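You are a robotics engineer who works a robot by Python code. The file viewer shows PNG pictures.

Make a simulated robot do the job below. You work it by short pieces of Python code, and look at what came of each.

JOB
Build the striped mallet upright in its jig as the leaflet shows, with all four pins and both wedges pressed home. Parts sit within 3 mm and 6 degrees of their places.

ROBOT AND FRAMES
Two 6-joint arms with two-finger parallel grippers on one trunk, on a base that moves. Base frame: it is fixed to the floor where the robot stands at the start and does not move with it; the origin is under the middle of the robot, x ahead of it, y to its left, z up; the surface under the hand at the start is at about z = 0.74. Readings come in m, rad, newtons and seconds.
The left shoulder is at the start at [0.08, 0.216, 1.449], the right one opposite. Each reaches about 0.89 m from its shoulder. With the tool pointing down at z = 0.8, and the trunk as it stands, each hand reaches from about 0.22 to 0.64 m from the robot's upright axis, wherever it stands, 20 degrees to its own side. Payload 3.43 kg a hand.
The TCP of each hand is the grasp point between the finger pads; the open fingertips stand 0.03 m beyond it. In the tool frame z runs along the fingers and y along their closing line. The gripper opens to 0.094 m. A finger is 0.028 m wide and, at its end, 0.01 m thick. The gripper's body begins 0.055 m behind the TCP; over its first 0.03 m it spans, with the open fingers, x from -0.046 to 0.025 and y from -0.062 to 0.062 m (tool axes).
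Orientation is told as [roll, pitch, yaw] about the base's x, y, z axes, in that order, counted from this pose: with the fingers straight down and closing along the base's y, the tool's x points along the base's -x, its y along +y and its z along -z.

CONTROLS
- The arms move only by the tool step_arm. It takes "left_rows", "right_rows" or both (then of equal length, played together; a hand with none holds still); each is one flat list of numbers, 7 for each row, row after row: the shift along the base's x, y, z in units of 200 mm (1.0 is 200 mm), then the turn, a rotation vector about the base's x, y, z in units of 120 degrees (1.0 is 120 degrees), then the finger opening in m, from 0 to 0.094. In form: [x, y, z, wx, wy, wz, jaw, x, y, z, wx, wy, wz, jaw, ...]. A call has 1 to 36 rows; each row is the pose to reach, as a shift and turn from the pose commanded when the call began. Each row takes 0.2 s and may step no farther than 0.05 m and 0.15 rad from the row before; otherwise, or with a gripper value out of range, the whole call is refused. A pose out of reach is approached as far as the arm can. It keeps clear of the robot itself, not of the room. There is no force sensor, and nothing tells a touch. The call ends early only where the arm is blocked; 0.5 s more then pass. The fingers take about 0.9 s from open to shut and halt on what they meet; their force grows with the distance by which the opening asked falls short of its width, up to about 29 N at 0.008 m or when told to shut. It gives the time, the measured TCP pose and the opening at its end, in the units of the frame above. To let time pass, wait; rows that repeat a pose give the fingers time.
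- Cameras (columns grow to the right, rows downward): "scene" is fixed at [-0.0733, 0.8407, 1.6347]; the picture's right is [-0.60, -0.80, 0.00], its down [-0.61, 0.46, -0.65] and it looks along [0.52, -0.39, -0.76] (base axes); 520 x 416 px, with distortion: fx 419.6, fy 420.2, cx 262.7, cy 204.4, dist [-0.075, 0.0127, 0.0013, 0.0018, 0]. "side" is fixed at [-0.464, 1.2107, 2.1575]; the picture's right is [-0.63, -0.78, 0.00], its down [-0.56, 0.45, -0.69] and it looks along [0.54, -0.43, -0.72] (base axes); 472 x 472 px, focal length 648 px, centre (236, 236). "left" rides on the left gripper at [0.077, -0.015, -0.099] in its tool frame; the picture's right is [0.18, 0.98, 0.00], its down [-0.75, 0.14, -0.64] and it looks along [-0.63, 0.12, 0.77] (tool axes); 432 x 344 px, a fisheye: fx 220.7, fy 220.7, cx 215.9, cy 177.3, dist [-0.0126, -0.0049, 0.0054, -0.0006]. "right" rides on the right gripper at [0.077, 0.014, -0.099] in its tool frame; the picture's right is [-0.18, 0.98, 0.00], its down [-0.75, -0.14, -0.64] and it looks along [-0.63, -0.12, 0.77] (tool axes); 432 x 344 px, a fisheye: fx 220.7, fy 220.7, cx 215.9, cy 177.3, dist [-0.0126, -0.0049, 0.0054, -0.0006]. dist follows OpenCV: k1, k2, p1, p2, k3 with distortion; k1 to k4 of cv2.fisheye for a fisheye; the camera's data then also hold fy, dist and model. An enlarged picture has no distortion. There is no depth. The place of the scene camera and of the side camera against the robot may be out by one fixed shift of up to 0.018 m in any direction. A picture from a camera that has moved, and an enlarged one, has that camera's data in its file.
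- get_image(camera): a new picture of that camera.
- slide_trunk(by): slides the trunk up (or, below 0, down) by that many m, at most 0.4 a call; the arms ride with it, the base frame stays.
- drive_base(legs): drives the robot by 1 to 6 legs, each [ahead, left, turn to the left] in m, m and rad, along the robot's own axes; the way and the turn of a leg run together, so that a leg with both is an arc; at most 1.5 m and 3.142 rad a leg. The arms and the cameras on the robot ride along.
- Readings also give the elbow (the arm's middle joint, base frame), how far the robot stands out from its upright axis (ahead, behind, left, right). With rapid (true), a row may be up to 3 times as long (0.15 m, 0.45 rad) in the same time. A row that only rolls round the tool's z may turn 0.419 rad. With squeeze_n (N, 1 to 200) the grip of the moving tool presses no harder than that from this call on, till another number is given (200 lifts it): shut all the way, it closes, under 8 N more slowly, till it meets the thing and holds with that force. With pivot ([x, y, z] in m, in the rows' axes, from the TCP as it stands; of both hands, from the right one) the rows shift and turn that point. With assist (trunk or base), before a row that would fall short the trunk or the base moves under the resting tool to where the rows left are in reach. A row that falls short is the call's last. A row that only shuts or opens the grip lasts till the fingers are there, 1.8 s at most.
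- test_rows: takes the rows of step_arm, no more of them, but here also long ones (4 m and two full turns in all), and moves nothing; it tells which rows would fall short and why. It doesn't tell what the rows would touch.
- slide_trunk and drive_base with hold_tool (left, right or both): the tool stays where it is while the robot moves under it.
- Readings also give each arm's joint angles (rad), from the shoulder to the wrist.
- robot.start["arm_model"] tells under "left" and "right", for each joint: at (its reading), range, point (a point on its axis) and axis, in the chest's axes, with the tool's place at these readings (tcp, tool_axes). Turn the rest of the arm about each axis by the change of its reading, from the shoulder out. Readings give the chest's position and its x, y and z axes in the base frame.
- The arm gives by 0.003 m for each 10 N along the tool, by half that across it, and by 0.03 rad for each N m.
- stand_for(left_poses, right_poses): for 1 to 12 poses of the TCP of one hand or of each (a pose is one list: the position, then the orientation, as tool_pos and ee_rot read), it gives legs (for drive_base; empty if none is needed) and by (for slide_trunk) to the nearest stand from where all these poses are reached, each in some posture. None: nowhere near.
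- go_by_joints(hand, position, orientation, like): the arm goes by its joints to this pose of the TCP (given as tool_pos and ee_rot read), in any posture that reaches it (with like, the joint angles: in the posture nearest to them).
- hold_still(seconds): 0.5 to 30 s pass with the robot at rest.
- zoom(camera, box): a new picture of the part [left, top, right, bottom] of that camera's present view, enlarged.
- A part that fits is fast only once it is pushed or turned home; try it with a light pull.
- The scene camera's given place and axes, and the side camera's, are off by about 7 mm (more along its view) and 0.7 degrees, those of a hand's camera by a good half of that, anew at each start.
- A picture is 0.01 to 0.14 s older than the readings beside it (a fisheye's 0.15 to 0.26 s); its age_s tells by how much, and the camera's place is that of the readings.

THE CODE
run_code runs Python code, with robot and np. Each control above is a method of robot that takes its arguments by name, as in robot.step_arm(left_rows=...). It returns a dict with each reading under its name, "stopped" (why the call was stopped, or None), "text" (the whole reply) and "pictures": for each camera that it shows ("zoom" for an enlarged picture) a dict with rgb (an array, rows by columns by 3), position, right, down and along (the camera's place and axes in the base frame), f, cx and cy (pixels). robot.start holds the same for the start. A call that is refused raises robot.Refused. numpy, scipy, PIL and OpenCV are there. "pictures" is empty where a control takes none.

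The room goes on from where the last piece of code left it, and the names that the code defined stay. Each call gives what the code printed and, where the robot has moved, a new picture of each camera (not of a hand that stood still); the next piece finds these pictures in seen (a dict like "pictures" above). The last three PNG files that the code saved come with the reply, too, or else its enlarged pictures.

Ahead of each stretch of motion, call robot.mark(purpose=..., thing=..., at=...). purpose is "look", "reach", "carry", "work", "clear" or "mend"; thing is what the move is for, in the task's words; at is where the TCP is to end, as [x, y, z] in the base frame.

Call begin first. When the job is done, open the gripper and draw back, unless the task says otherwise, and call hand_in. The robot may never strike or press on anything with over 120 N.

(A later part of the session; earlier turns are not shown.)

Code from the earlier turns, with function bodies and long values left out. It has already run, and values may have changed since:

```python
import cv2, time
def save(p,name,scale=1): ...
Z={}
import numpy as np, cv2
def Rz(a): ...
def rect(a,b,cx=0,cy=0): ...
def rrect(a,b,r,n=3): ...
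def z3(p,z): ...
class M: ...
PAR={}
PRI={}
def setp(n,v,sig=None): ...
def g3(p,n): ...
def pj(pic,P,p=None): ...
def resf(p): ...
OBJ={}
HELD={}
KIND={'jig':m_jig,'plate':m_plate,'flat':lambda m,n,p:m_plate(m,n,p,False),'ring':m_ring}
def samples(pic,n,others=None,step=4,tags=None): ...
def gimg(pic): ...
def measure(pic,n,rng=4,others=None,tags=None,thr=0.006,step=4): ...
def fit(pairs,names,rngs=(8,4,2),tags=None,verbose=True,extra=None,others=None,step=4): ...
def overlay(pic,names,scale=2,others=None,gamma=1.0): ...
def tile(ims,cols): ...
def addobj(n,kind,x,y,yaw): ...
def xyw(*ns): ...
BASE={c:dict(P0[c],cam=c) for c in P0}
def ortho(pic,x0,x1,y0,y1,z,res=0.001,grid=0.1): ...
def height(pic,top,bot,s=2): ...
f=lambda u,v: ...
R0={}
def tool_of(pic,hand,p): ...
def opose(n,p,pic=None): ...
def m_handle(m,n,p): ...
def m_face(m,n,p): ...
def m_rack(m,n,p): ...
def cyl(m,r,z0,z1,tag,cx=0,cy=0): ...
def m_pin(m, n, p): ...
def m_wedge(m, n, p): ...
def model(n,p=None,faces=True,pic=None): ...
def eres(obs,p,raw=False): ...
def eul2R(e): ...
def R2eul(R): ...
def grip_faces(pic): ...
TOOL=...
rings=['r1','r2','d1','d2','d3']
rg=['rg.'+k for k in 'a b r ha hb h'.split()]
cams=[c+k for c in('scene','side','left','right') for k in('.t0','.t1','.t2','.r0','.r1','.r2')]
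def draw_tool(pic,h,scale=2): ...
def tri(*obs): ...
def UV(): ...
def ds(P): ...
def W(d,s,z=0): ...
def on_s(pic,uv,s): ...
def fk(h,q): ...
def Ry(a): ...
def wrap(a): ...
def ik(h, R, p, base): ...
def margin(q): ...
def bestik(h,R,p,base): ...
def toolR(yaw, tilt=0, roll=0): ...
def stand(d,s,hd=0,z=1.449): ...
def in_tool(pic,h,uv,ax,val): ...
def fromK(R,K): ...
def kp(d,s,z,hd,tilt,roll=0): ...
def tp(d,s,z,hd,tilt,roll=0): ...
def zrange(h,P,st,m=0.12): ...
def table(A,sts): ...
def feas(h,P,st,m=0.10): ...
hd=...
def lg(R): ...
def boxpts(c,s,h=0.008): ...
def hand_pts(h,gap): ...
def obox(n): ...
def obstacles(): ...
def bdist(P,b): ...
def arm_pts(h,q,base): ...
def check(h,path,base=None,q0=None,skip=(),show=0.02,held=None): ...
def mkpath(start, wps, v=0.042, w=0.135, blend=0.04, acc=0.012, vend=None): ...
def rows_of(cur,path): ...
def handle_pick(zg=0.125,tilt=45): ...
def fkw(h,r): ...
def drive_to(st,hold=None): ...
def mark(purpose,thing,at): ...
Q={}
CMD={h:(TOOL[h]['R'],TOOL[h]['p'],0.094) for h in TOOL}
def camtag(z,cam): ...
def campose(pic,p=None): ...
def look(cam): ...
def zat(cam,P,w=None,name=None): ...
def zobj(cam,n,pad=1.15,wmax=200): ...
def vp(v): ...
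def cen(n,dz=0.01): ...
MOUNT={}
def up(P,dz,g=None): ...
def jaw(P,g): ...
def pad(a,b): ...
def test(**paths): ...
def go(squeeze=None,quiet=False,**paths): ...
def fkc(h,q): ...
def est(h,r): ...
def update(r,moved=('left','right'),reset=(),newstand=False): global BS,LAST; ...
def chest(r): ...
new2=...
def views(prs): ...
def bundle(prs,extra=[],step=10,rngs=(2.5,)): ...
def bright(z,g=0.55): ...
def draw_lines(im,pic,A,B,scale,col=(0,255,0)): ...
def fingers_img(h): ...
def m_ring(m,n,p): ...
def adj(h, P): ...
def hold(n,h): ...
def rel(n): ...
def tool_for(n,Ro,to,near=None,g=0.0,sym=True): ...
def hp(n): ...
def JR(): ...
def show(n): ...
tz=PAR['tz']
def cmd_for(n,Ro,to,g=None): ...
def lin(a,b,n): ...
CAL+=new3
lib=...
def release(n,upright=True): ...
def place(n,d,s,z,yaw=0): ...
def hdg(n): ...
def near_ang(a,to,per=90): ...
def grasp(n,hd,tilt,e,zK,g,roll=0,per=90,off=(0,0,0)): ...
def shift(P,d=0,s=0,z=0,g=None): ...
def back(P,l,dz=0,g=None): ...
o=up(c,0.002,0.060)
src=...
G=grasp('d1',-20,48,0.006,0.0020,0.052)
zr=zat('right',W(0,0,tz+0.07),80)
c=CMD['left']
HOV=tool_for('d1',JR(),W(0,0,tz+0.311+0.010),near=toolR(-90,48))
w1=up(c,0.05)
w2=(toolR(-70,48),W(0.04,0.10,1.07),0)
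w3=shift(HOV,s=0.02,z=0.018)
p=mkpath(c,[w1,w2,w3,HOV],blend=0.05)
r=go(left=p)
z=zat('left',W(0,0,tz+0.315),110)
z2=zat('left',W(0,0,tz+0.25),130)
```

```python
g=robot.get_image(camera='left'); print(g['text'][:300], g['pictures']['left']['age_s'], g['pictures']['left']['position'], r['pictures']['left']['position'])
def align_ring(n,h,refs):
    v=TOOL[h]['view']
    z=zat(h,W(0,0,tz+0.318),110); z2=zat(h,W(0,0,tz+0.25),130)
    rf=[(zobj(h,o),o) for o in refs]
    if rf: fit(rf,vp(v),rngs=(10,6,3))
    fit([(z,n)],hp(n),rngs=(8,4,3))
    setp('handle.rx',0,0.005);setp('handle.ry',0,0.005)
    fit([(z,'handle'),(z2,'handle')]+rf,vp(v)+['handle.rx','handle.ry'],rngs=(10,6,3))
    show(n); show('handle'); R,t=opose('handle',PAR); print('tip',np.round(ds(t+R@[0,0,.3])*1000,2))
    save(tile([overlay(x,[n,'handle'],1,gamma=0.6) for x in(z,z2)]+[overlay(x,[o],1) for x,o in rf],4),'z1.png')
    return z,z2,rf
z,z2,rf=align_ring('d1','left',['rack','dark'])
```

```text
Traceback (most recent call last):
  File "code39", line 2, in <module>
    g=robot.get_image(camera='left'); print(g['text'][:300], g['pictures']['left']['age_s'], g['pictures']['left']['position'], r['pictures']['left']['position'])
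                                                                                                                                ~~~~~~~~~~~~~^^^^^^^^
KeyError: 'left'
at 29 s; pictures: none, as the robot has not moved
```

```python
g=robot.get_image(camera='left'); print(g['text'][:300], g['pictures']['left']['age_s'], g['pictures']['left']['position'],TOOL['left']['p']+TOOL['left']['R']@MOUNT['left'][1])
def align_ring(n,h,refs):
    v=TOOL[h]['view']
    z=zat(h,W(0,0,tz+0.318),110); z2=zat(h,W(0,0,tz+0.25),130)
    rf=[(zobj(h,o),o) for o in refs]
    if rf: fit(rf,vp(v),rngs=(10,6,3))
    fit([(z,n)],hp(n),rngs=(8,4,3))
    setp('handle.rx',0,0.005);setp('handle.ry',0,0.005)
    fit([(z,'handle'),(z2,'handle')]+rf,vp(v)+['handle.rx','handle.ry'],rngs=(10,6,3))
    show(n); show('handle'); R,t=opose('handle',PAR); print('tip',np.round(ds(t+R@[0,0,.3])*1000,2))
    save(tile([overlay(x,[n,'handle'],1,gamma=0.6) for x in(z,z2)]+[overlay(x,[o],1) for x,o in rf],4),'z1.png')
    return z,z2,rf
z,z2,rf=align_ring('d1','left',['rack','dark'])
```

```text
taken 0.196 [0.4156 0.4758 1.1027] [0.4159 0.4766 1.1024]
left12.t0=-0.12(0.31) left12.t1=0.26(0.15) left12.t2=-0.41(0.40) left12.r0=-0.23(0.56) left12.r1=-0.15(0.80) left12.r2=-1.21(0.39)
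left/rack 210/214 med 0.28; left/dark 77/87 med 0.37
d1.ht0=-5.18(0.17) d1.ht1=-1.43(0.06) d1.ht2=1.50(0.04) d1.hr0=-12.11(1.93) d1.hr1=8.12(0.82) d1.hr2=-28.68(3.44)
left/d1 244/264 med 0.53
left12.t0=0.22(0.28) left12.t1=-0.21(0.14) left12.t2=-3.02(0.06) left12.r0=-2.82(0.39) left12.r1=-2.15(0.75) left12.r2=-1.89(0.29) handle.rx=-22.58(0.55) handle.ry=-8.18(0.86)
left/handle 354/354 med 0.90; left/handle 449/501 med 0.68; left/rack 208/214 med 0.36; left/dark 71/74 med 0.24
d1 d,s,z(mm over table) [ -1.18   4.41 316.88] rot about u,-v,z (deg) [ 0.45  0.16 -1.74]
handle d,s,z(mm over table) [ 0.  0. 11.] rot about u,-v,z (deg) [-0.09  1.37 -0.  ]
tip [  -0.47    7.19 1051.88]
at 29 s; pictures: z1.png
```

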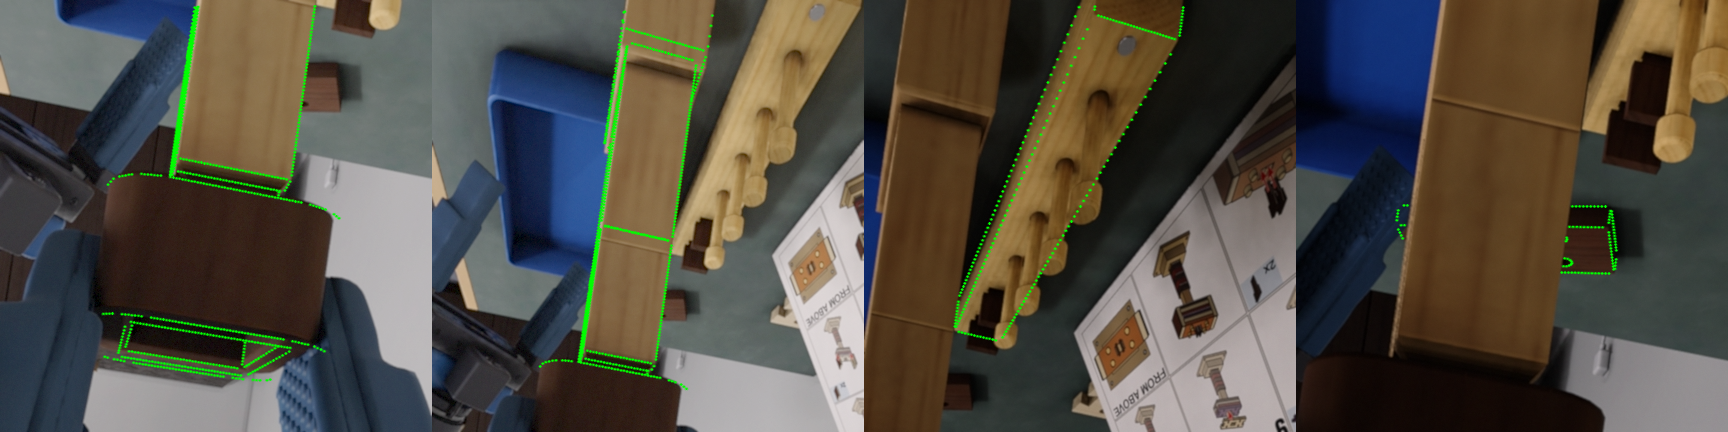

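```python
v=TOOL['left']['view']
for k in vp(v)+['handle.rx','handle.ry']: PAR[k]=0
za=zat('left',W(0,0.015,tz+0.305),72); zb=zat('left',W(0,0.018,tz+0.228),72); zc=zat('left',W(0,0.01,tz+0.335),72)
look('right'); print(pj(BASE['right'],np.array([W(0,0,tz+z_) for z_ in(.05,.1,.15,.2,.25,.3)])))
save(tile([bright(za,0.7),bright(zb,0.7),bright(zc,0.45),BASE['right']['rgb']],2),'z1.png',1.7)
```

```text
[[295.9857 100.3111]
 [304.0367 131.2222]
 [311.3091 165.2704]
 [317.211  201.0599]
 [321.3326 236.7367]
 [323.5868 270.5022]]
at 29 s; pictures: z1.png
```

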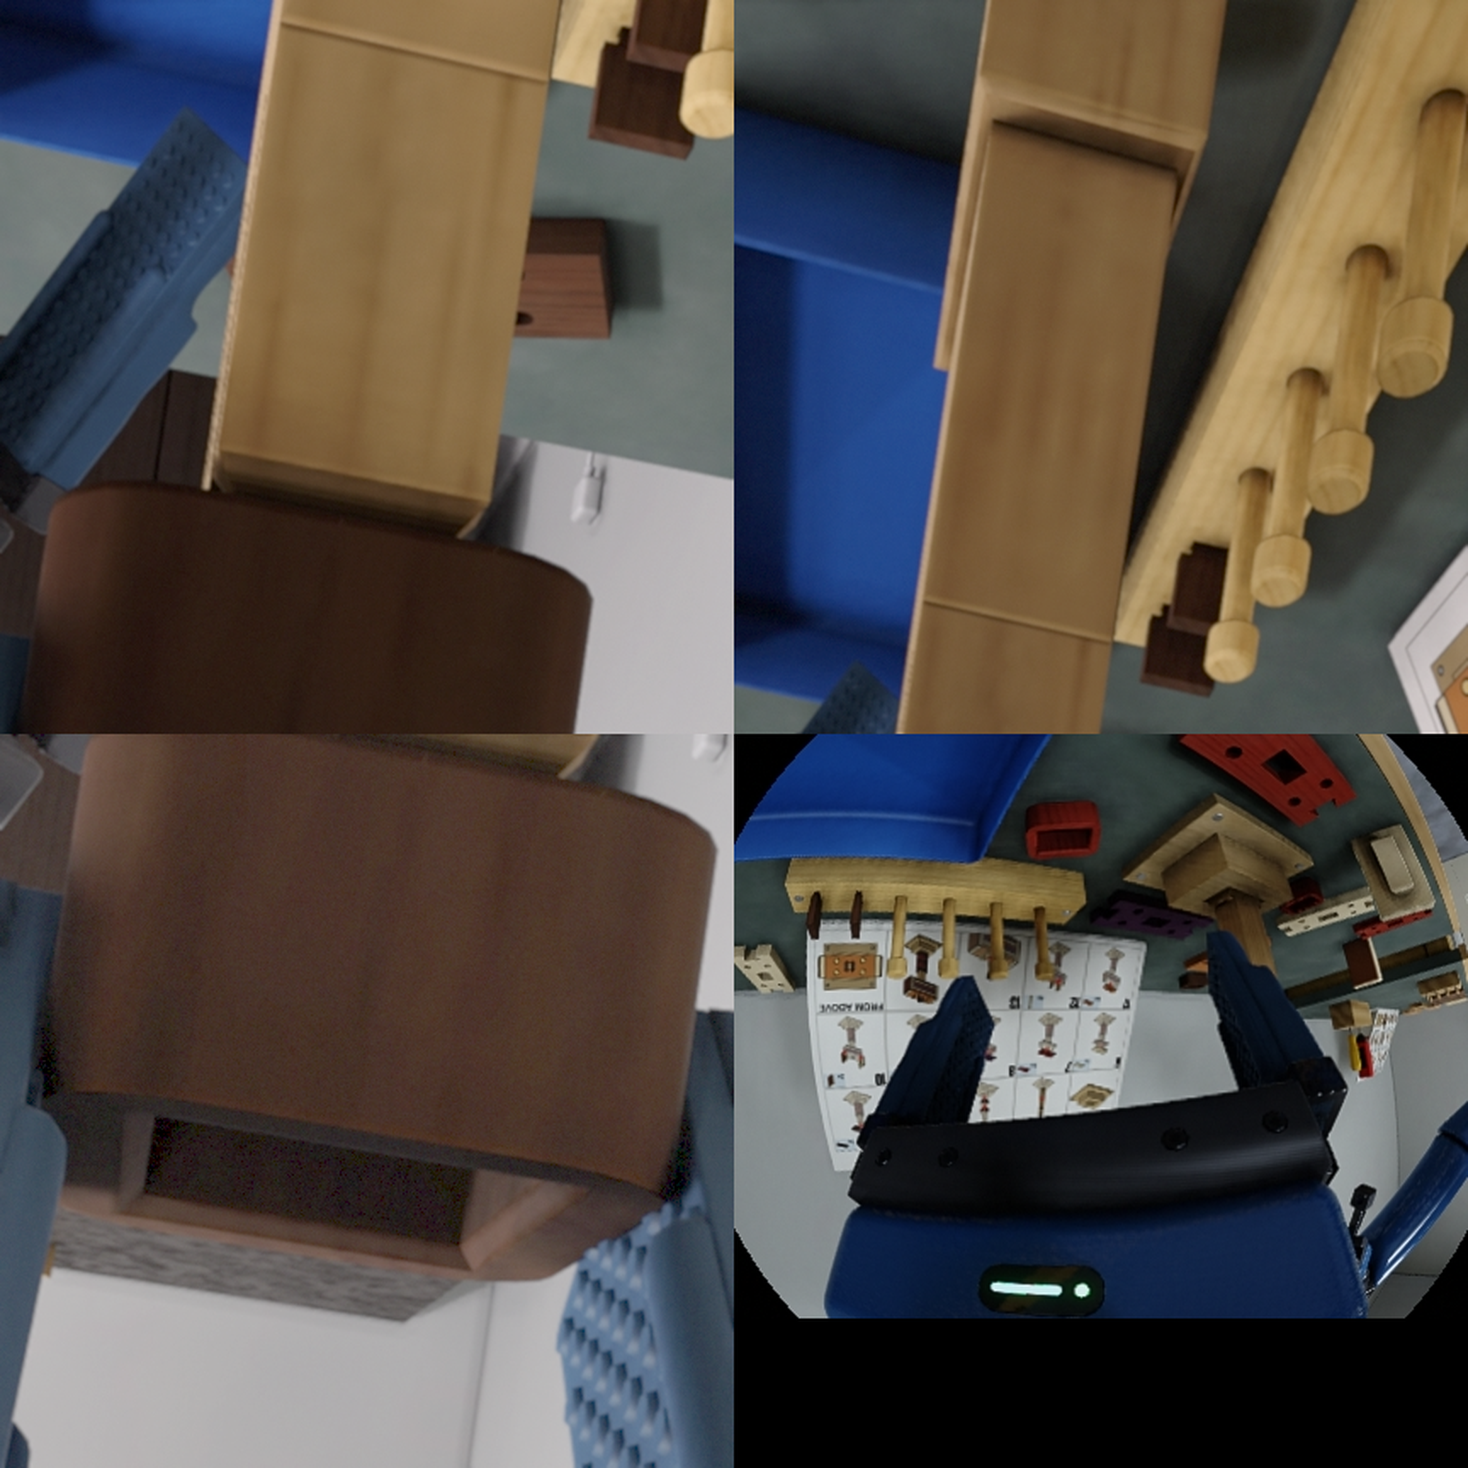

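```python
lib=r'''
def m_handle(m,n,p):
    g=lambda k:p['hd.'+k]; c=g('c'); ct=g('ct')
    def box(a,b,z0,z1,c,tag,cx=0,a1=None,cx1=None,botloop=True):
        a1=a if a1 is None else a1; cx1=cx if cx1 is None else cx1
        l0=z3(rect(a,b,cx),z0); l1=z3(rect(a1,b,cx1),z1-c); l2=z3(rect(a1-2*c,b-2*c,cx1),z1)
        if botloop: m.loop(l0,tag+'bot')
        m.loop(l1,tag+'ch'); m.loop(l2,tag+'top'); m.seg(l0,l1,tag+'vert'); m.wall(l0,l1); m.wall(l1,l2); m.face(l0); m.face(l2)
    box(g('bw'),g('t'),0,g('bl'),c,'butt'); box(g('sw'),g('t'),g('bl'),g('sl'),c,'shaft',botloop=False)
    a=z3(rect(g('tw'),g('tt')),g('sl')); b=z3(rect(g('tw'),g('tt')),g('kl')); m.loop(a,'tenbot'); m.loop(b,'tentop'); m.seg(a,b,'tenvert'); m.wall(a,b); m.face(b)
    w=g('tw')/2;k=g('kx');a=g('k0')/2;b=g('k1')/2
    for s in(1,-1): box(w-k-a,g('tt'),g('kl'),g('L'),ct,'pr',s*(w+k+a)/2,w-k-b,s*(w+k+b)/2,False)
    box(2*(k-a),g('tt'),g('kl'),g('L'),ct,'pr',0,2*(k-b),0,False)
def m_ring(m,n,p):
    h=p['rg.h'];c=p['rg.c'];r=p['rg.r'];o=rrect(p['rg.a'],p['rg.b'],r,4)
    a,b=z3(o,h),z3(o,0); m.loop(a,'top');m.loop(b,'bot');m.wall(a,b)
    L=[z3(rect(p['rg.ha']+2*c,p['rg.hb']+2*c),h),z3(rect(p['rg.ha'],p['rg.hb']),h-c),z3(rect(p['rg.ha'],p['rg.hb']),p['rg.cb']),z3(rect(p['rg.ha']+2*c,p['rg.hb']+2*c),0)]
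    for l,t in zip(L,['ch','htop','hbot','chb']): m.loop(l,t)
    for x,y in zip(L[:-1],L[1:]): m.wall(x,y)
    m.seg(L[1],L[2],'hvert'); m.face(a,L[0]); m.face(b,L[3]); m.hull=(o,0,h)
KIND.update(handle=m_handle,ring=m_ring)
def model(n,p=None,faces=True,pic=None):
    p=PAR if p is None else p
    m=M(faces); m.cyl=[]; m.hull=None; KIND[OBJ[n]](m,n,p); R,t=opose(n,p,pic)
    if pic is not None and (m.cyl or m.hull):
        c=(campose(pic,p)[1]-t)@R
        for cx,cy,r,z0,z1,tag in m.cyl:
            d=c[:2]-[cx,cy]; l=np.linalg.norm(d); d=d/l; e=np.array([-d[1],d[0]]); ca=r/l; sa=np.sqrt(1-ca*ca)
            for s in(1,-1):
                q=[cx,cy]+r*(d*ca+s*e*sa); m.seg(np.r_[q,z0],np.r_[q,z1],tag+'sil')
        if m.hull:
            o,z0,z1=m.hull; d=o-c[:2]; an=np.arctan2(-c[0]*d[:,1]+c[1]*d[:,0],-(d@c[:2]))
            for q in(o[an.argmin()],o[an.argmax()]): m.seg(np.r_[q,z0],np.r_[q,z1],'sil')
    return m.done(R,t)
def eres(obs,p,raw=False):
    ms={};o=[]
    for ob in obs:
        n=ob['n'];pic=ob['pic']
        key=(n,pic['tool'][HELD[n]['hand']]['view'] if n in HELD else None,(pic['cam'],pic.get('view')) if OBJ[n] in('pin','ring') else None)
        if key not in ms: ms[key]=model(n,p,False,pic)
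        m=ms[key];I=ob['I']; P=m.A[I]+(m.B[I]-m.A[I])*ob['T'][:,None]
        r=((pj(pic,P,p)-ob['uv'])*ob['N']).sum(1)
        o.append(r if raw else r*ob['w']/0.6)
    return o if raw else np.concatenate(o)
'''
open('lib13.py','w').write(lib); exec(lib)
# the lying handle stays in the calibration under its own name
OBJ['hl']='handle'; R0['hl']=np.array([[0,0,1],[1,0,0],[0,1,0.]])
setp('hl.x',0.7256);setp('hl.y',0.842);setp('hl.yaw',3.635);setp('hl.z',0.012)
for k,v_ in dict(t=.024,tt=.020,sw=.036,tw=.030,bw=.048,c=.0015,ct=.0015,k1=.0055,k0=.002).items(): setp('hd.'+k,v_,0.001)
lying=[(Z[k],'hl') for k in('sc_ht','sc_hb','sd_ht','sd_hb')]+[(new2[0][0],'hl')]
fit(lying,xyw('hl'),rngs=(5,3),others=[],verbose=False)
fit(lying,xyw('hl')+['hl.z']+hd+['hd.c','hd.ct'],rngs=(2,1.5),others=[])
OBJ['d1t']='ring'
for k in('.x','.y','.yaw'): setp('d1t'+k,PAR['d1'+k])
fit([new2[1],new2[2],new2[5],(Z['r_r2'],'r2')]+[(Z[c_+n],n) for n in rings[:2]+rings[3:] for c_ in('sc_','sd_')],xyw('r1','r2','d2','d3')+rg+['rg.c','rg.cb'],rngs=(3,2),others=[])
del OBJ['hl'],OBJ['d1t']
for k in hp('d1'): PAR[k]=0
for i in range(3): PRI['d1.ht%d'%i]=(0,0.001); PRI['d1.hr%d'%i]=(0,0.01)
z=zat('left',W(0,0,tz+0.33),90)
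fit([(z,'d1')],hp('d1'),rngs=(14,8,4,3)); show('d1')
save(tile([overlay(z,['d1','handle'],2,gamma=0.6),overlay(new2[5][0],['r2'],2,gamma=0.6,others=[])],2),'z1.png')
```

```text
Traceback (most recent call last):
  File "code42", line 54, in <module>
    fit(lying,xyw('hl')+['hl.z']+hd+['hd.c','hd.ct'],rngs=(2,1.5),others=[])
              ~~~~~~~~~~~~~~~~~~^~~
TypeError: can only concatenate list (not "int") to list
at 29 s; pictures: none, as the robot has not moved
```

```python
HD=['hd.'+k for k in 'bw t bl sw sl tw tt kl kx k0 k1 L c ct'.split()]; RG=['rg.'+k for k in 'a b r ha hb h c cb'.split()]
fit(lying,xyw('hl')+['hl.z']+HD,rngs=(2,1.5),others=[])
fit([new2[1],new2[2],new2[5],(Z['r_r2'],'r2')]+[(Z[c_+n],n) for n in rings[:2]+rings[3:] for c_ in('sc_','sd_')],xyw('r1','r2','d2','d3')+RG,rngs=(3,2),others=[])
del OBJ['hl']
for k in hp('d1'): PAR[k]=0
for i in range(3): PRI['d1.ht%d'%i]=(0,0.001); PRI['d1.hr%d'%i]=(0,0.01)
z=zat('left',W(0,0,tz+0.33),90)
fit([(z,'d1')],hp('d1'),rngs=(14,8,4,3)); show('d1')
save(tile([overlay(z,['d1','handle'],2,gamma=0.6),overlay(new2[5][0],['r2'],2,gamma=0.6,others=[])],2),'z1.png')
```

```text
hl.x=725.17(0.06) hl.y=842.03(0.03) hl.yaw=3634.78(0.12) hl.z=11.55(0.05) hd.bw=48.26(0.05) hd.t=23.05(0.06) hd.bl=40.62(0.07) hd.sw=36.28(0.03) hd.sl=215.50(0.06) hd.tw=30.19(0.04) hd.tt=19.21(0.07) hd.kl=266.46(0.07) hd.kx=7.50(0.03) hd.k0=2.49(0.11) hd.k1=4.76(0.10) hd.L=300.71(0.08) hd.c=1.98(0.04) hd.ct=2.19(0.08)
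scene/hl 410/419 med 0.13; scene/hl 285/286 med 0.10; side/hl 383/387 med 0.11; side/hl 256/258 med 0.08; left/hl 172/174 med 0.17
r1.x=424.77(0.03) r1.y=465.51(0.02) r1.yaw=284.84(1.99) r2.x=530.17(0.02) r2.y=198.23(0.02) r2.yaw=-833.38(1.08) d2.x=690.52(0.02) d2.y=683.46(0.02) d2.yaw=-1060.49(1.00) d3.x=791.52(0.03) d3.y=570.79(0.03) d3.yaw=-1007.35(1.97) rg.a=51.15(0.03) rg.b=39.25(0.03) rg.r=9.11(0.06) rg.ha=36.87(0.03) rg.hb=24.87(0.02) rg.h=21.46(0.02) rg.c=1.28(0.01) rg.cb=1.10(0.04)
left/d2 349/361 med 0.44; left/d3 246/251 med 0.36; right/r2 444/444 med 0.42; right/r2 291/296 med 0.37; scene/r1 261/262 med 0.20; side/r1 221/222 med 0.25; scene/r2 197/197 med 0.29; side/r2 185/188 med 0.30; scene/d2 233/235 med 0.25; side/d2 212/212 med 0.21; scene/d3 201/201 med 0.20; side/d3 192/193 med 0.23
d1.ht0=1.20(0.08) d1.ht1=-1.02(0.02) d1.ht2=-1.06(0.02) d1.hr0=-2.53(1.03) d1.hr1=9.72(0.49) d1.hr2=2.37(1.17)
left/d1 392/393 med 0.44
d1 d,s,z(mm over table) [ -0.93  -1.62 317.35] rot about u,-v,z (deg) [-0.02 -0.12  0.15]
at 29 s; pictures: z1.png
```

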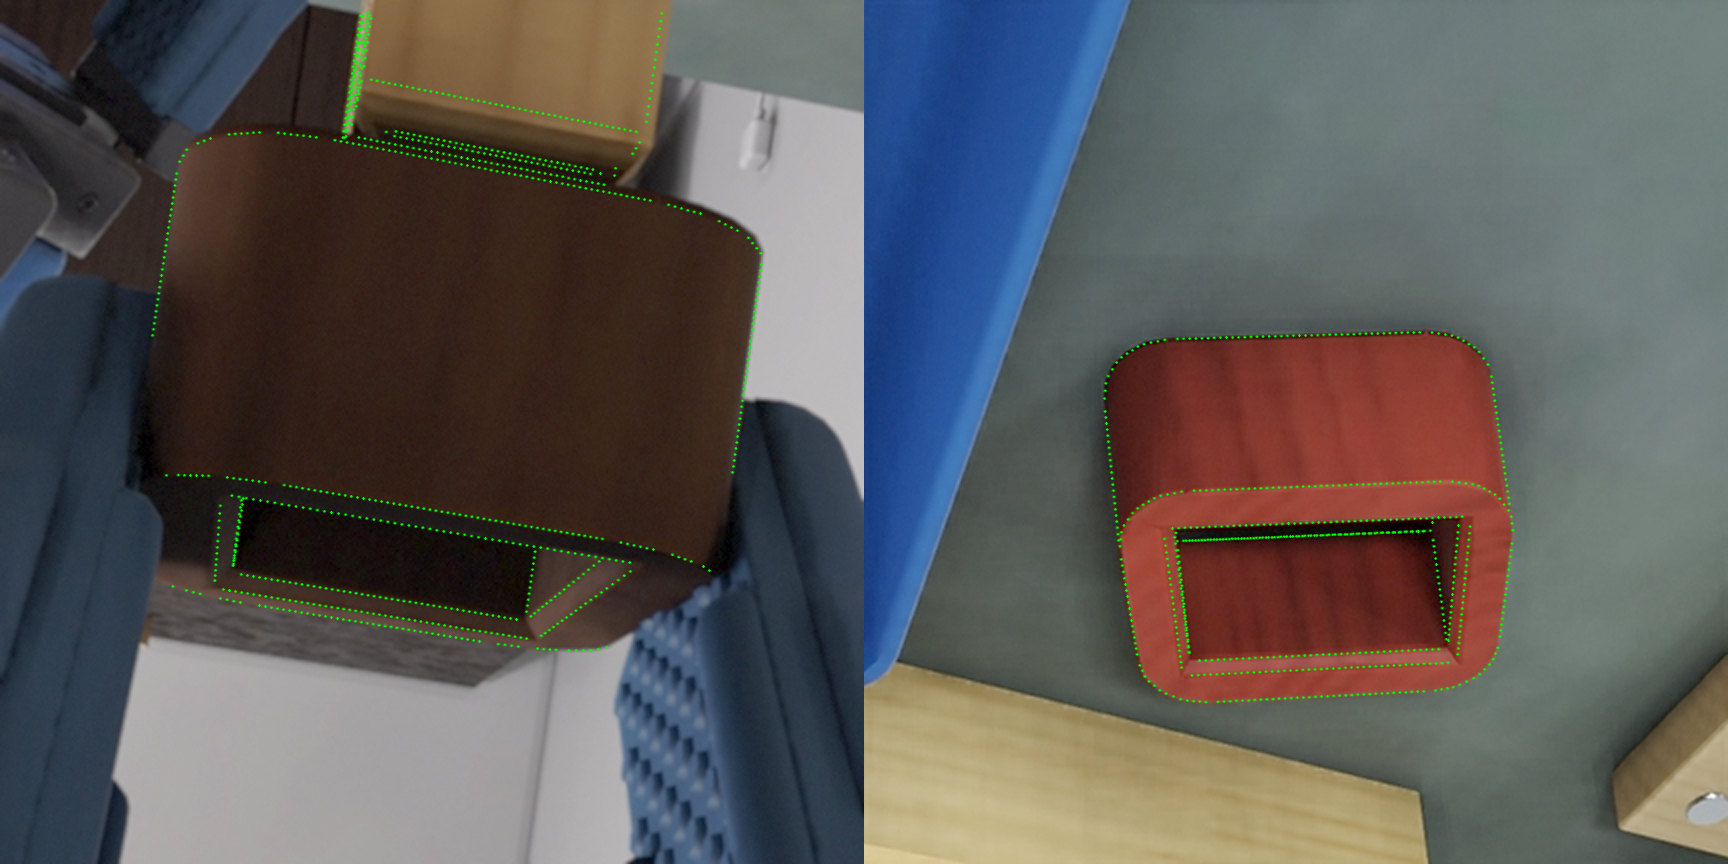

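```python
for k,v_ in dict(t=.0238,tt=.0198,sw=.036,tw=.030,bw=.048,bl=.040,c=.0018,ct=.002,L=.3003,sl=.2155,kl=.2665).items(): setp('hd.'+k,v_)
v=TOOL['left']['view']; z=zat('left',W(0,0,tz+0.318),110); z2=zat('left',W(0,0,tz+0.25),130)
fit([(z,'handle'),(z2,'handle')]+rf,vp(v),rngs=(10,6,3)); show('d1')
def thread(n,zb,dd=0,dsh=0):
    h=HELD[n]['hand']; c=CMD[h]; at=lambda z_: cmd_for(n,JR(),W(dd,dsh,tz+z_))
    z0=opose(n,PAR)[1][2]-tz
    zs=[z0-0.001,z0-0.004,0.306,0.295,0.277,0.257,0.240,0.230,0.222,0.212]
    k=int(np.ceil((0.212-zb-0.008)/0.024)); zs+=list(np.linspace(0.212,zb+0.008,k+1)[1:])+[zb+0.002,zb-0.0015]
    return [at(z_) for z_ in zs]
p=thread('d1',0.051,0,-0.0005); check('left',p,show=0.02,skip=('handle1','handle2'))
mark('carry','first dark ring',p[-1][1]); r=go(left=p)
z=zobj('left','d1'); zj=zat('left',W(0,0,tz+0.04),150); zr=zat('right',W(0,0,tz+0.06),72)
fit([(zj,'jig')],vp(TOOL['left']['view']),rngs=(10,6,3)); fit([(z,'d1'),(zr,'d1')],hp('d1'),rngs=(10,6,3)); show('d1')
save(tile([overlay(x,['d1','jig'],1,gamma=0.6) for x in(zj,zr)],2),'z1.png',1.5)
```

```text
left12.t0=0.33(0.03) left12.t1=-0.97(0.08) left12.t2=-1.52(0.04) left12.r0=-0.47(0.19) left12.r1=-0.49(0.23) left12.r2=-0.88(0.28)
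left/handle 353/353 med 1.15; left/handle 486/503 med 0.83; left/rack 210/214 med 0.40; left/dark 75/79 med 0.40
d1 d,s,z(mm over table) [ -0.89  -2.66 315.85] rot about u,-v,z (deg) [-0.04 -0.09  0.1 ]
left rows 19 unreach [] margin 0.35  dq 0.08 | handle0:held 2@18, jigk:held 7@18, handle0:tip 7@18, jigk:tip 12@18
left est-cmd [-0.4  0.2  1.6] [-2.  -5.7  1.1] read-fk [-0.3  0.4 -0.4] gap 0.0377
t 33.6 stopped None base [-0.452  0.258] hd -32.0 trunk 1.4000
left13.t0=-0.51(0.04) left13.t1=0.08(0.05) left13.t2=-1.07(0.03) left13.r0=0.60(0.58) left13.r1=0.14(0.56) left13.r2=1.72(0.55)
left/jig 318/319 med 0.20
d1.ht0=1.29(0.06) d1.ht1=-0.63(0.04) d1.ht2=-1.02(0.02) d1.hr0=0.14(1.07) d1.hr1=8.61(0.84) d1.hr2=16.48(2.29)
left/d1 274/276 med 0.33; right/d1 117/136 med 1.23
d1 d,s,z(mm over table) [ 0.51 -0.63 53.58] rot about u,-v,z (deg) [-0.22  0.02  1.04]
at 34 s; pictures: scene, left, side, z1.png
```

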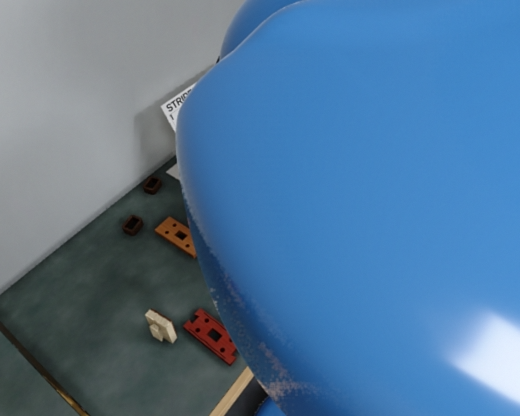

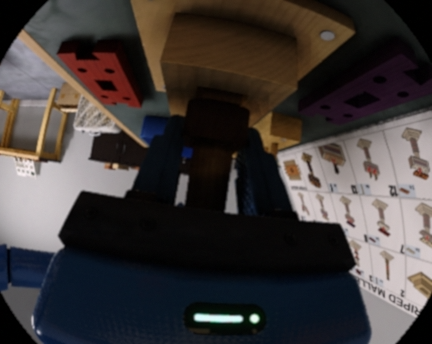

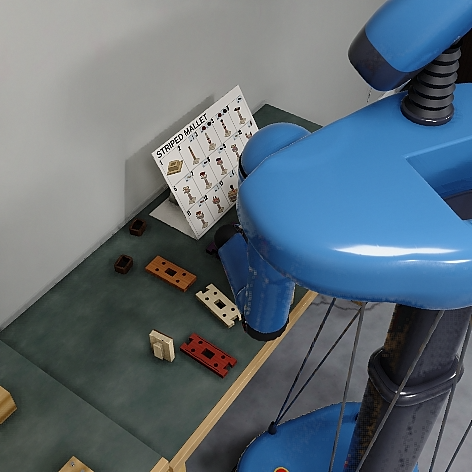

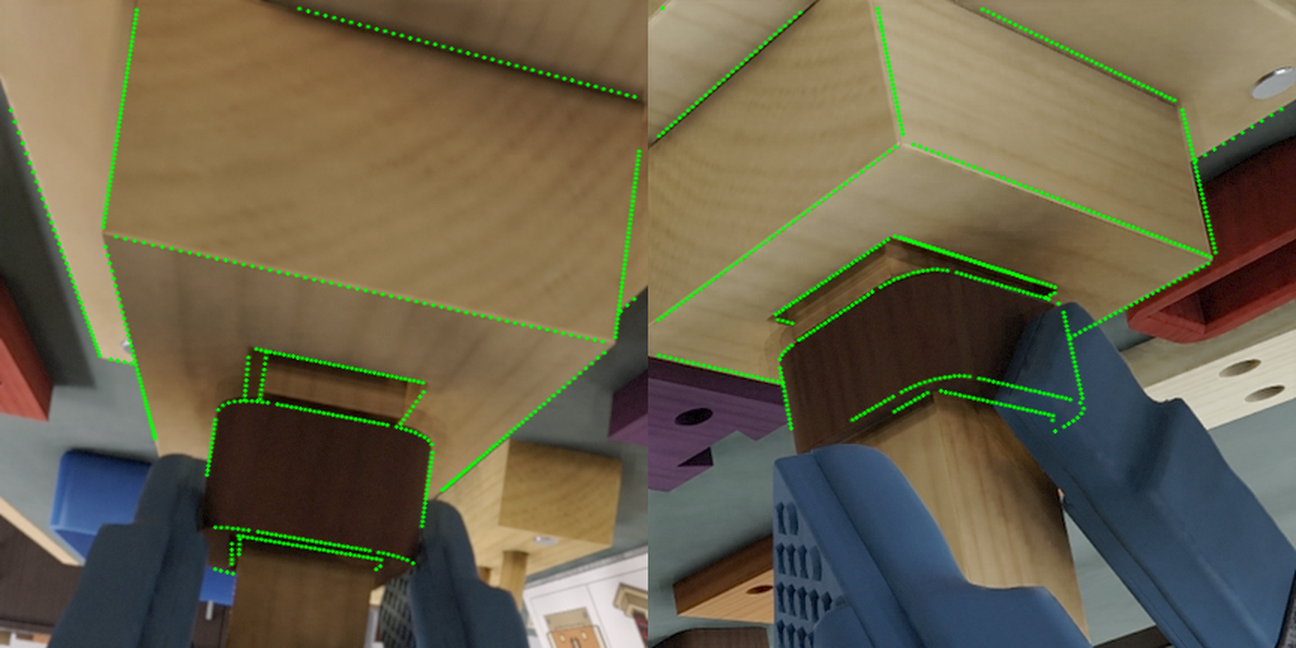

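```python
src=open('lib4.py').read().replace("        if pic['cam'] in('left','right') and pic['cam']!=h: continue\n","").replace("m.prism(rect(0.073,0.128,-0.0105,0),[],-0.085,-0.054)","m.prism(rect(0.054,0.108,0,0),[],-0.085,-0.054); m.prism(rect(0.024,0.036,-0.035,0),[],-0.095,-0.054)").replace("rect(0.08,0.128,-0.005,0),[],-0.24,-0.085","rect(0.08,0.108,-0.003,0),[],-0.24,-0.085")
open('lib4.py','w').write(src); exec(src)
HYS=np.array([0,0,0.0013])
def down_to(P): return (P[0],P[1]-HYS,P[2])
def pick_ring(n,h):
    hold(n,h)
    for i in range(3): PRI[n+'.ht%d'%i]=(0,0.001); PRI[n+'.hr%d'%i]=(0,0.01)
place('d1',0,0,0.051)
c=CMD['left']; o=jaw(c,0.066)
G=down_to(grasp('r1',-90,45,0.004,0.003,0.066))
w1=shift(o,s=0.06,z=0.006); w2=up(G,0.05)
p=mkpath(o,[w1,w2,G],vend=(0.01,0.008)); check('left',p,show=0.02)
mark('clear','first dark ring',w1[1]); r=go(left=[o])
mark('reach','first red ring',G[1]); r=go(left=p+[jaw(G,0)])
pick_ring('r1','left')
z=zobj('left','r1'); fit([(z,'r1')],hp('r1'),rngs=(12,8,4,3)); show('r1')
zr=zat('right',W(0,0,tz+0.06),72); setp('d1.z',0.051); fit([(zr,'d1')],['d1.z'],rngs=(8,4,2))
save(tile([overlay(z,['r1'],1,gamma=0.6),overlay(zr,['d1','handle'],1,gamma=0.7)],2),'z1.png')
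```

```text
left rows 8 unreach [] margin 0.81  dq 0.09 | table:tip 2@7, r1:tip 7@5, d1:tip 12@0, jigk:tip 13@0
left est-cmd [-0.6  0.3  0.9] [-1.5 -4.2  0.9] read-fk [ 0.2  0.2 -0. ] gap 0.0658
t 34.4 stopped None base [-0.452  0.258] hd -32.0 trunk 1.4000
left est-cmd [ 0.2 -1.4 -2. ] [-1.5  1.4 -3.3] read-fk [-0.3 -0.9 -1.6] gap 0.0499
t 37.4 stopped None base [-0.452  0.258] hd -32.0 trunk 1.4000
r1.ht0=-0.90(0.03) r1.ht1=-0.22(0.08) r1.ht2=-0.33(0.02) r1.hr0=3.64(0.63) r1.hr1=1.83(0.93) r1.hr2=-4.23(2.39)
left/r1 418/419 med 0.38
r1 d,s,z(mm over table) [-10.38 129.45  -0.33] rot about u,-v,z (deg) [-0.08 -0.25 89.92]
d1.z=51.04(0.05)
right/d1 101/150 med 0.74
at 37 s; pictures: scene, left, side, z1.png
```

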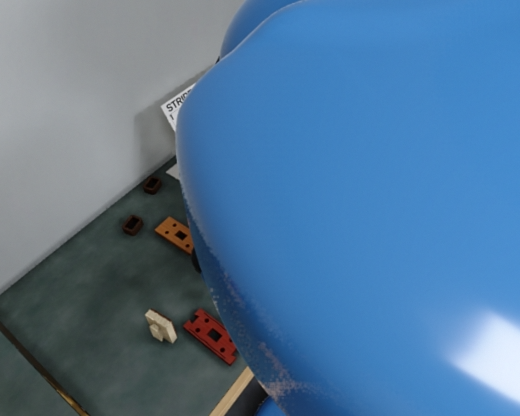

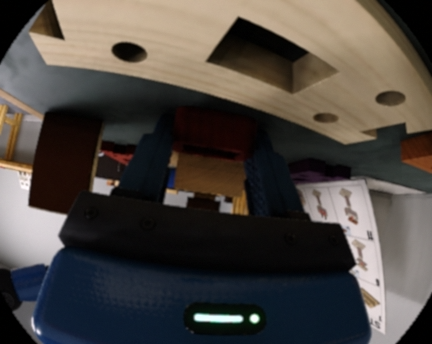

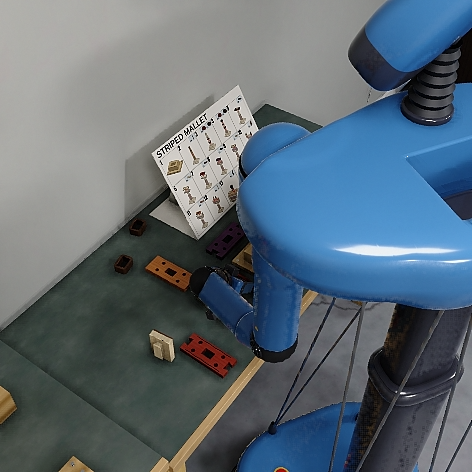

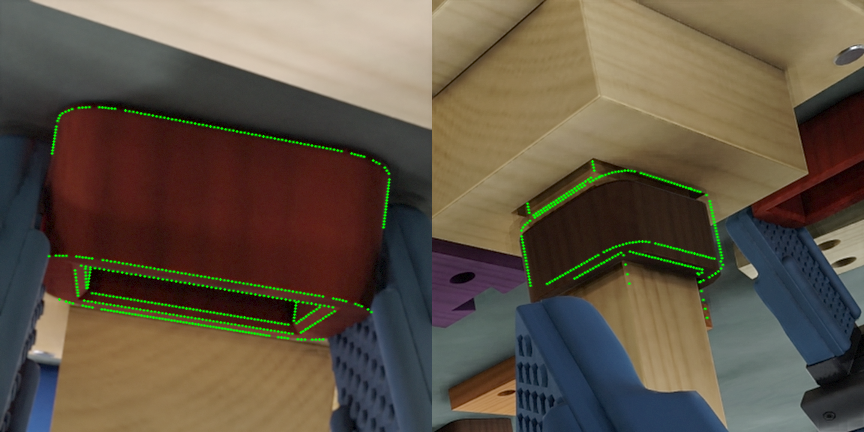

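```python
JLOG=[]
def qpath(h,path,q0):
    q=np.array(q0); o=[]
    for R,p_,g_ in path:
        s=ik(h,R,p_,BS); q=min(s,key=lambda x:np.abs(x-q).sum()) if s else q; o.append(q)
    return np.array(o)
def lastdir(qs):
    d=np.zeros(7)
    for j in range(7):
        x=0.
        for a in np.diff(qs[:,j]): x=np.clip(x+a/0.004,-1,1)
        d[j]=x
    return d
_go=go
def go(squeeze=None,**paths):
    q0={h:qpath(h,[CMD[h]],Q[h])[0] for h in paths}
    r=_go(squeeze,**paths)
    for h,p_ in paths.items():
        qs=np.r_[[q0[h]],qpath(h,p_,q0[h])]; e=Q[h]-qs[-1]; JLOG.append((h,qs,e)); k=[0,1,3,4,5,6]
        print('  qerr',np.round(e[k]*1000),'dir',np.round(lastdir(qs)[k],1))
    return r
def align_ring(n,h,refs,lo=0.25):
    v=TOOL[h]['view']
    z=zat(h,W(0,0,tz+0.318),110); z2=zat(h,W(0,0,tz+lo),130); z3_=zobj(h,n)
    rf=[(zobj(h,o),o) for o in refs]
    if rf: fit(rf,vp(v),rngs=(10,6,3),verbose=False)
    fit([(z3_,n)],hp(n),rngs=(8,4,3)); show(n)
    fit([(z,'handle'),(z2,'handle')]+rf,vp(v),rngs=(12,8,5,3)); show(n)
    save(tile([overlay(x,[n,'handle'],1,gamma=0.6) for x in(z,z2)],2),'z1.png',1.5)
    return z,z2,rf
c=CMD['left']
HOV=tool_for('r1',JR(),W(0,0,tz+0.311+0.012),near=toolR(0,45))
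w1=up(c,0.07); w2=(toolR(-35,45),W(-0.05,0.09,1.05),0); w3=shift(HOV,d=-0.012,s=0.025,z=0.018)
p=mkpath(c,[w1,w2,w3,HOV],blend=0.05,vend=(0.004,0.005)); check('left',p,show=0.03)
mark('carry','first red ring',HOV[1]-[0,0,0.25])
r=go(left=p)
z,z2,rf=align_ring('r1','left',['rack','orange'])
```

```text
left rows 17 unreach [] margin 0.09 (14, array([-0.75,  0.27,  0.  ,  2.05, -0.81, -1.92,  0.84])) dq 0.28 | handle2:held 6@12, handle2:tip 12@16, table:held 13@0, table:tip 13@0
left est-cmd [ 0.9  0.8 -1.5] [ 2.2  4.1 -3.6] read-fk [ 0.4 -0.4 -0.2] gap 0.0499
t 41.2 stopped None base [-0.452  0.258] hd -32.0 trunk 1.4000
  qerr [ 4. -2. -1.  5.  1. -4.] dir [ 1.  1. -1.  1.  1.  1.]
r1.ht0=-0.93(0.03) r1.ht1=0.22(0.10) r1.ht2=-0.58(0.02) r1.hr0=9.69(0.54) r1.hr1=0.31(1.02) r1.hr2=0.16(3.28)
left/r1 420/420 med 0.43
r1 d,s,z(mm over table) [  0.1    2.54 320.99] rot about u,-v,z (deg) [ 0.57 -0.37  0.2 ]
left16.t0=-1.93(0.07) left16.t1=0.51(0.02) left16.t2=-1.29(0.05) left16.r0=4.20(0.10) left16.r1=-3.10(0.16) left16.r2=3.91(0.14)
left/handle 463/468 med 0.48; left/handle 498/500 med 0.45; left/rack 205/211 med 0.33; left/orange 343/343 med 0.34
r1 d,s,z(mm over table) [ -1.03   1.76 319.94] rot about u,-v,z (deg) [ 0.3  -0.45  0.27]
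at 41 s; pictures: scene, left, side, z1.png
```

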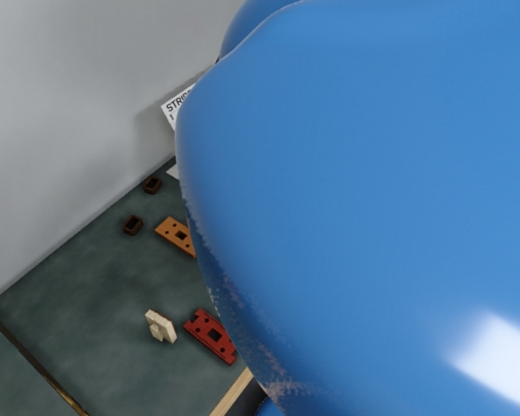

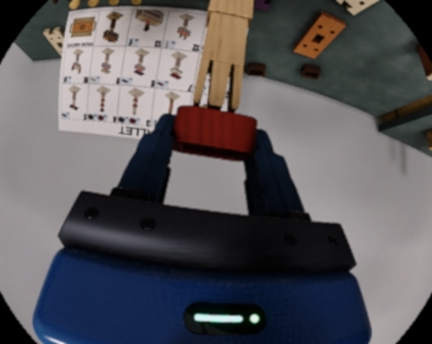

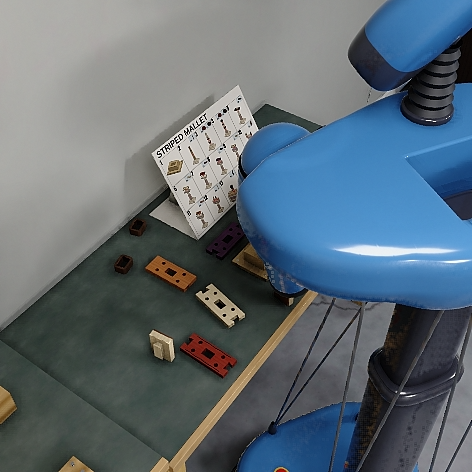

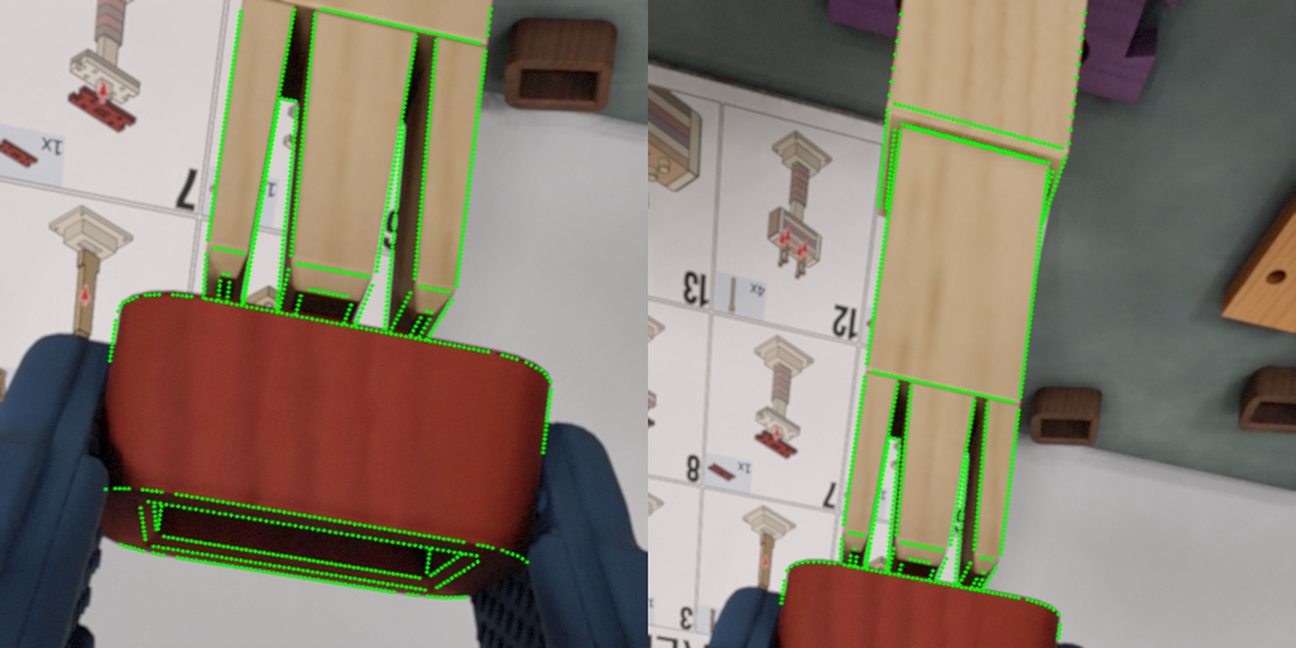

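```python
CAL=[(z_,n_) for z_,n_ in CAL]
EXTRA=[(z,'handle'),(z2,'handle')]+rf
p=thread('r1',0.051+0.0215-0.0015); check('left',p,show=0.02,skip=('handle1','handle2'))
mark('carry','first red ring',p[-1][1]); r=go(left=p)
def seat_check(n,h,other=None):
    z=zobj(h,n); zj=zat(h,W(0,0,tz+0.04),150)
    fit([(zj,'jig')],vp(TOOL[h]['view']),rngs=(10,6,3),verbose=False); fit([(z,n)],hp(n),rngs=(8,5,3),verbose=False); show(n)
    zz=zat(h,opose(n,PAR)[1],120)
    save(overlay(zz,[n,'jig'],1,gamma=0.6),'z1.png',1.5); return zj
zj=seat_check('r1','left'); EXTRA.append((zj,'jig'))
```

```text
left rows 18 unreach [] margin 0.14 (0, array([-0.74,  0.3 ,  0.  ,  1.95, -0.8 , -1.86,  0.9 ])) dq 0.08 | d1:held -0@17, d1:tip 0@17
left est-cmd [-0.6 -0.7  2.8] [ 4.4 -3.2  3.2] read-fk [-1.9  1.7 -0.6] gap 0.0501
t 45.1 stopped None base [-0.452  0.258] hd -32.0 trunk 1.4000
  qerr [ -4.   4.   2.  -4. -10.  -1.] dir [ 0.1  1.  -1.  -1.   1.   1. ]
r1 d,s,z(mm over table) [ 0.52 -0.74 75.32] rot about u,-v,z (deg) [-0.75  0.11 -0.58]
at 45 s; pictures: scene, left, side, z1.png
```

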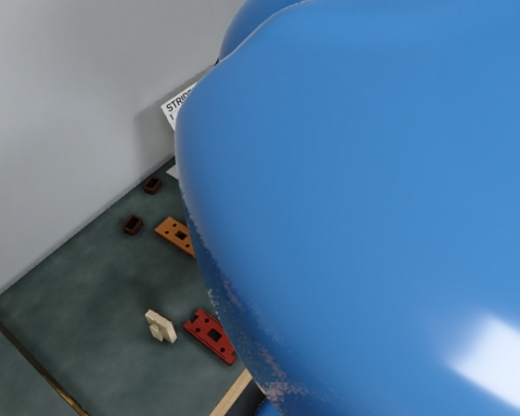

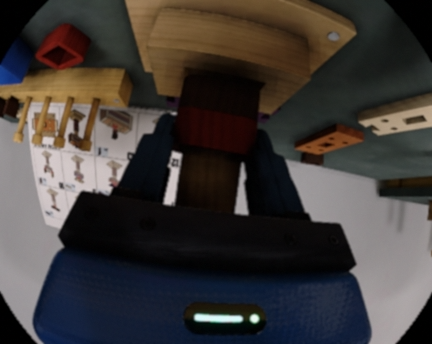

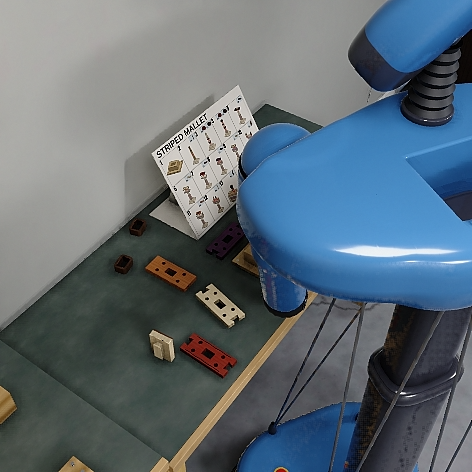

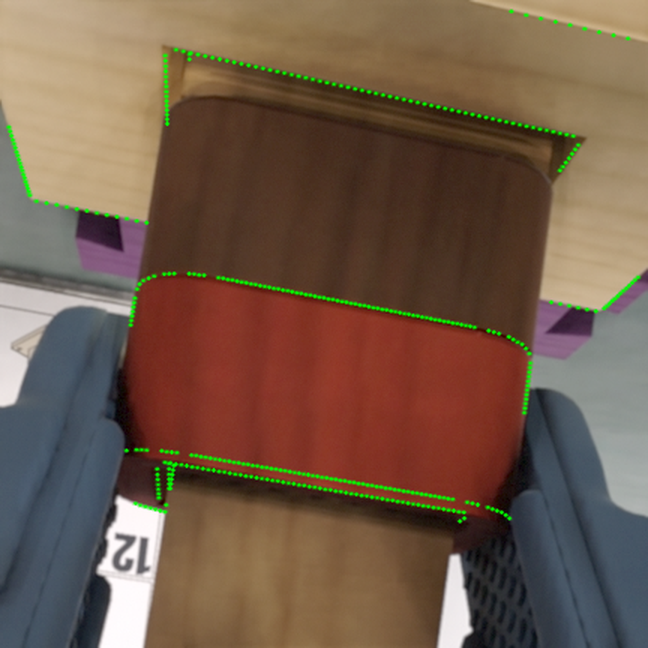

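```python
GH={}
class ghosts:
    def __enter__(s): OBJ.update(GH)
    def __exit__(s,*a):
        for k in GH: OBJ.pop(k,None)
def ghost(n,gn):
    GH[gn]=OBJ[n]
    for k in('.x','.y','.yaw'): setp(gn+k,PAR[n+k])
    global CAL; CAL=[(z_,gn if n_==n else n_) for z_,n_ in CAL]
GH['hl']='handle'; CAL=[(z_,'hl' if n_=='handle' else n_) for z_,n_ in CAL]; setp('hl.z',0.0118)
ghost('r1','r1t')
def bundle(prs,extra=[],step=10,rngs=(2.5,),fixed=('handle','d1')):
    with ghosts():
        ns=sorted({n for z,n in prs if n not in fixed})
        names=cams+['tz']+xyw(*ns)+[k for v in views(prs) for k in vp(v)]+extra
        obs=fit(prs,names,rngs=rngs,step=step,verbose=False,others=[])
        for c_ in('scene','side','left','right'): print(c_,np.round(g3(PAR,c_+'.t')*1000,2),np.round(g3(PAR,c_+'.r')*1000,2))
        for v in views(prs): print(v,np.round(g3(PAR,v+'.t')*1000,2),np.round(g3(PAR,v+'.r')*1000,2))
        print('tz',PAR['tz'],'jig',PAR['jig.x'],PAR['jig.y'],PAR['jig.yaw'],{k:round(PAR[k]*1000,2) for k in extra})
        print([round(float(np.median(np.abs(r_))),2) for r_ in eres(obs,PAR,True)])
zd=zat('left',W(0,0,tz+0.055),110); zr=zat('right',W(0,0,tz+0.06),72)
fit([(zd,'d1'),(zr,'d1')],['d1.z','d1.x','d1.y','d1.yaw'],rngs=(12,8,4,2)); show('d1')
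setp('handle.rx',0,0.003);setp('handle.ry',0,0.003)
CAL+=EXTRA; EXTRA=[]
t0=time.time(); bundle(CAL,['handle.z','handle.x','handle.y','handle.rx','handle.ry','jig.H','jig.Tb','pl.T'],rngs=(3,),step=12); print(time.time()-t0)
tz=PAR['tz']; show('handle')
fit([(zd,'d1'),(zr,'d1')],['d1.z','d1.x','d1.y','d1.yaw'],rngs=(6,4,2)); show('d1'); show('r1')
save(tile([overlay(x,['d1','jig','handle'],2,gamma=0.6) for x in(zd,zr)],2),'z1.png')
```

```text
d1.z=51.36(0.04) d1.x=470.07(0.07) d1.y=342.92(0.04) d1.yaw=1846.56(3.02)
left/d1 172/217 med 0.46; right/d1 70/107 med 0.97
d1 d,s,z(mm over table) [-0.09 -0.69 51.36] rot about u,-v,z (deg) [ 0.    0.   -0.36]
scene [  1.8  -12.57  15.39] [ 2.02 10.85  3.6 ]
side [ -4.33 -13.33   3.94] [-0.32 -1.11 -2.49]
left [ 2.43  3.07 -0.65] [-2.42  5.96 -3.53]
right [ 4.97 -1.36 -2.15] [-4.07 -8.99  6.48]
left0 [ 0.42 -0.63 -0.06] [-0.79 -0.02  0.37]
left16 [-0.27  0.55  0.17] [-0.07  0.07  0.85]
left17 [-0.47 -0.14  0.56] [-0.85  2.4   0.73]
left3 [ 0.85 -0.24  0.38] [-1.92 -0.1  -0.71]
left6 [0.4  0.47 0.05] [-0.94  0.11 -0.65]
left8 [-0.08  0.35 -0.96] [ 1.39 -1.14 -0.15]
right0 [-0.6  -0.49 -0.4 ] [ 0.11 -0.53 -0.11]
right3 [ 0.83 -0.15  0.41] [-0.52  0.08  0.01]
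right6 [-0.61  0.24  0.05] [-0.21  0.57 -0.01]
tz 0.741225285045362 jig 0.4698460958754149 0.3434791772212124 1.8501464317220557 {'handle.z': np.float64(12.25), 'handle.x': np.float64(470.26), 'handle.y': np.float64(344.23), 'handle.rx': np.float64(0.23), 'handle.ry': np.float64(0.53), 'jig.H': np.float64(46.19), 'jig.Tb': np.float64(11.2), 'pl.T': np.float64(13.45)}
[0.14, 0.13, 0.18, 0.18, 0.14, 0.1, 0.14, 0.18, 0.12, 0.15, 0.15, 0.13, 0.27, 0.25, 0.26, 0.19, 0.35, 0.42, 0.11, 0.35, 0.12, 0.14, 0.11, 0.13, 0.17, 0.11, 0.31, 0.46, 0.47, 0.25, 0.23, 0.21, 0.21, 0.15, 0.19, 0.1, 0.31, 0.27, 0.25, 0.4, 0.44, 0.33, 0.27, 0.18, 0.48, 0.28, 0.26, 0.23, 0.15, 0.23, 0.32, 0.26, 0.56, 0.37, 0.31, 0.39, 0.36, 0.57, 0.49, 0.35, 0.37, 0.41]
51.23780632019043
handle d,s,z(mm over table) [ 0.6   0.61 12.25] rot about u,-v,z (deg) [ 0.03 -0.02  0.16]
d1.z=51.37(0.04) d1.x=470.07(0.06) d1.y=342.78(0.04) d1.yaw=1848.58(3.27)
left/d1 172/218 med 0.48; right/d1 73/108 med 1.14
d1 d,s,z(mm over table) [ 0.02 -0.74 51.37] rot about u,-v,z (deg) [ 0.    0.   -0.09]
r1 d,s,z(mm over table) [ 0.97 -1.85 75.51] rot about u,-v,z (deg) [-0.91  0.17 -0.47]
at 45 s; pictures: z1.png
```

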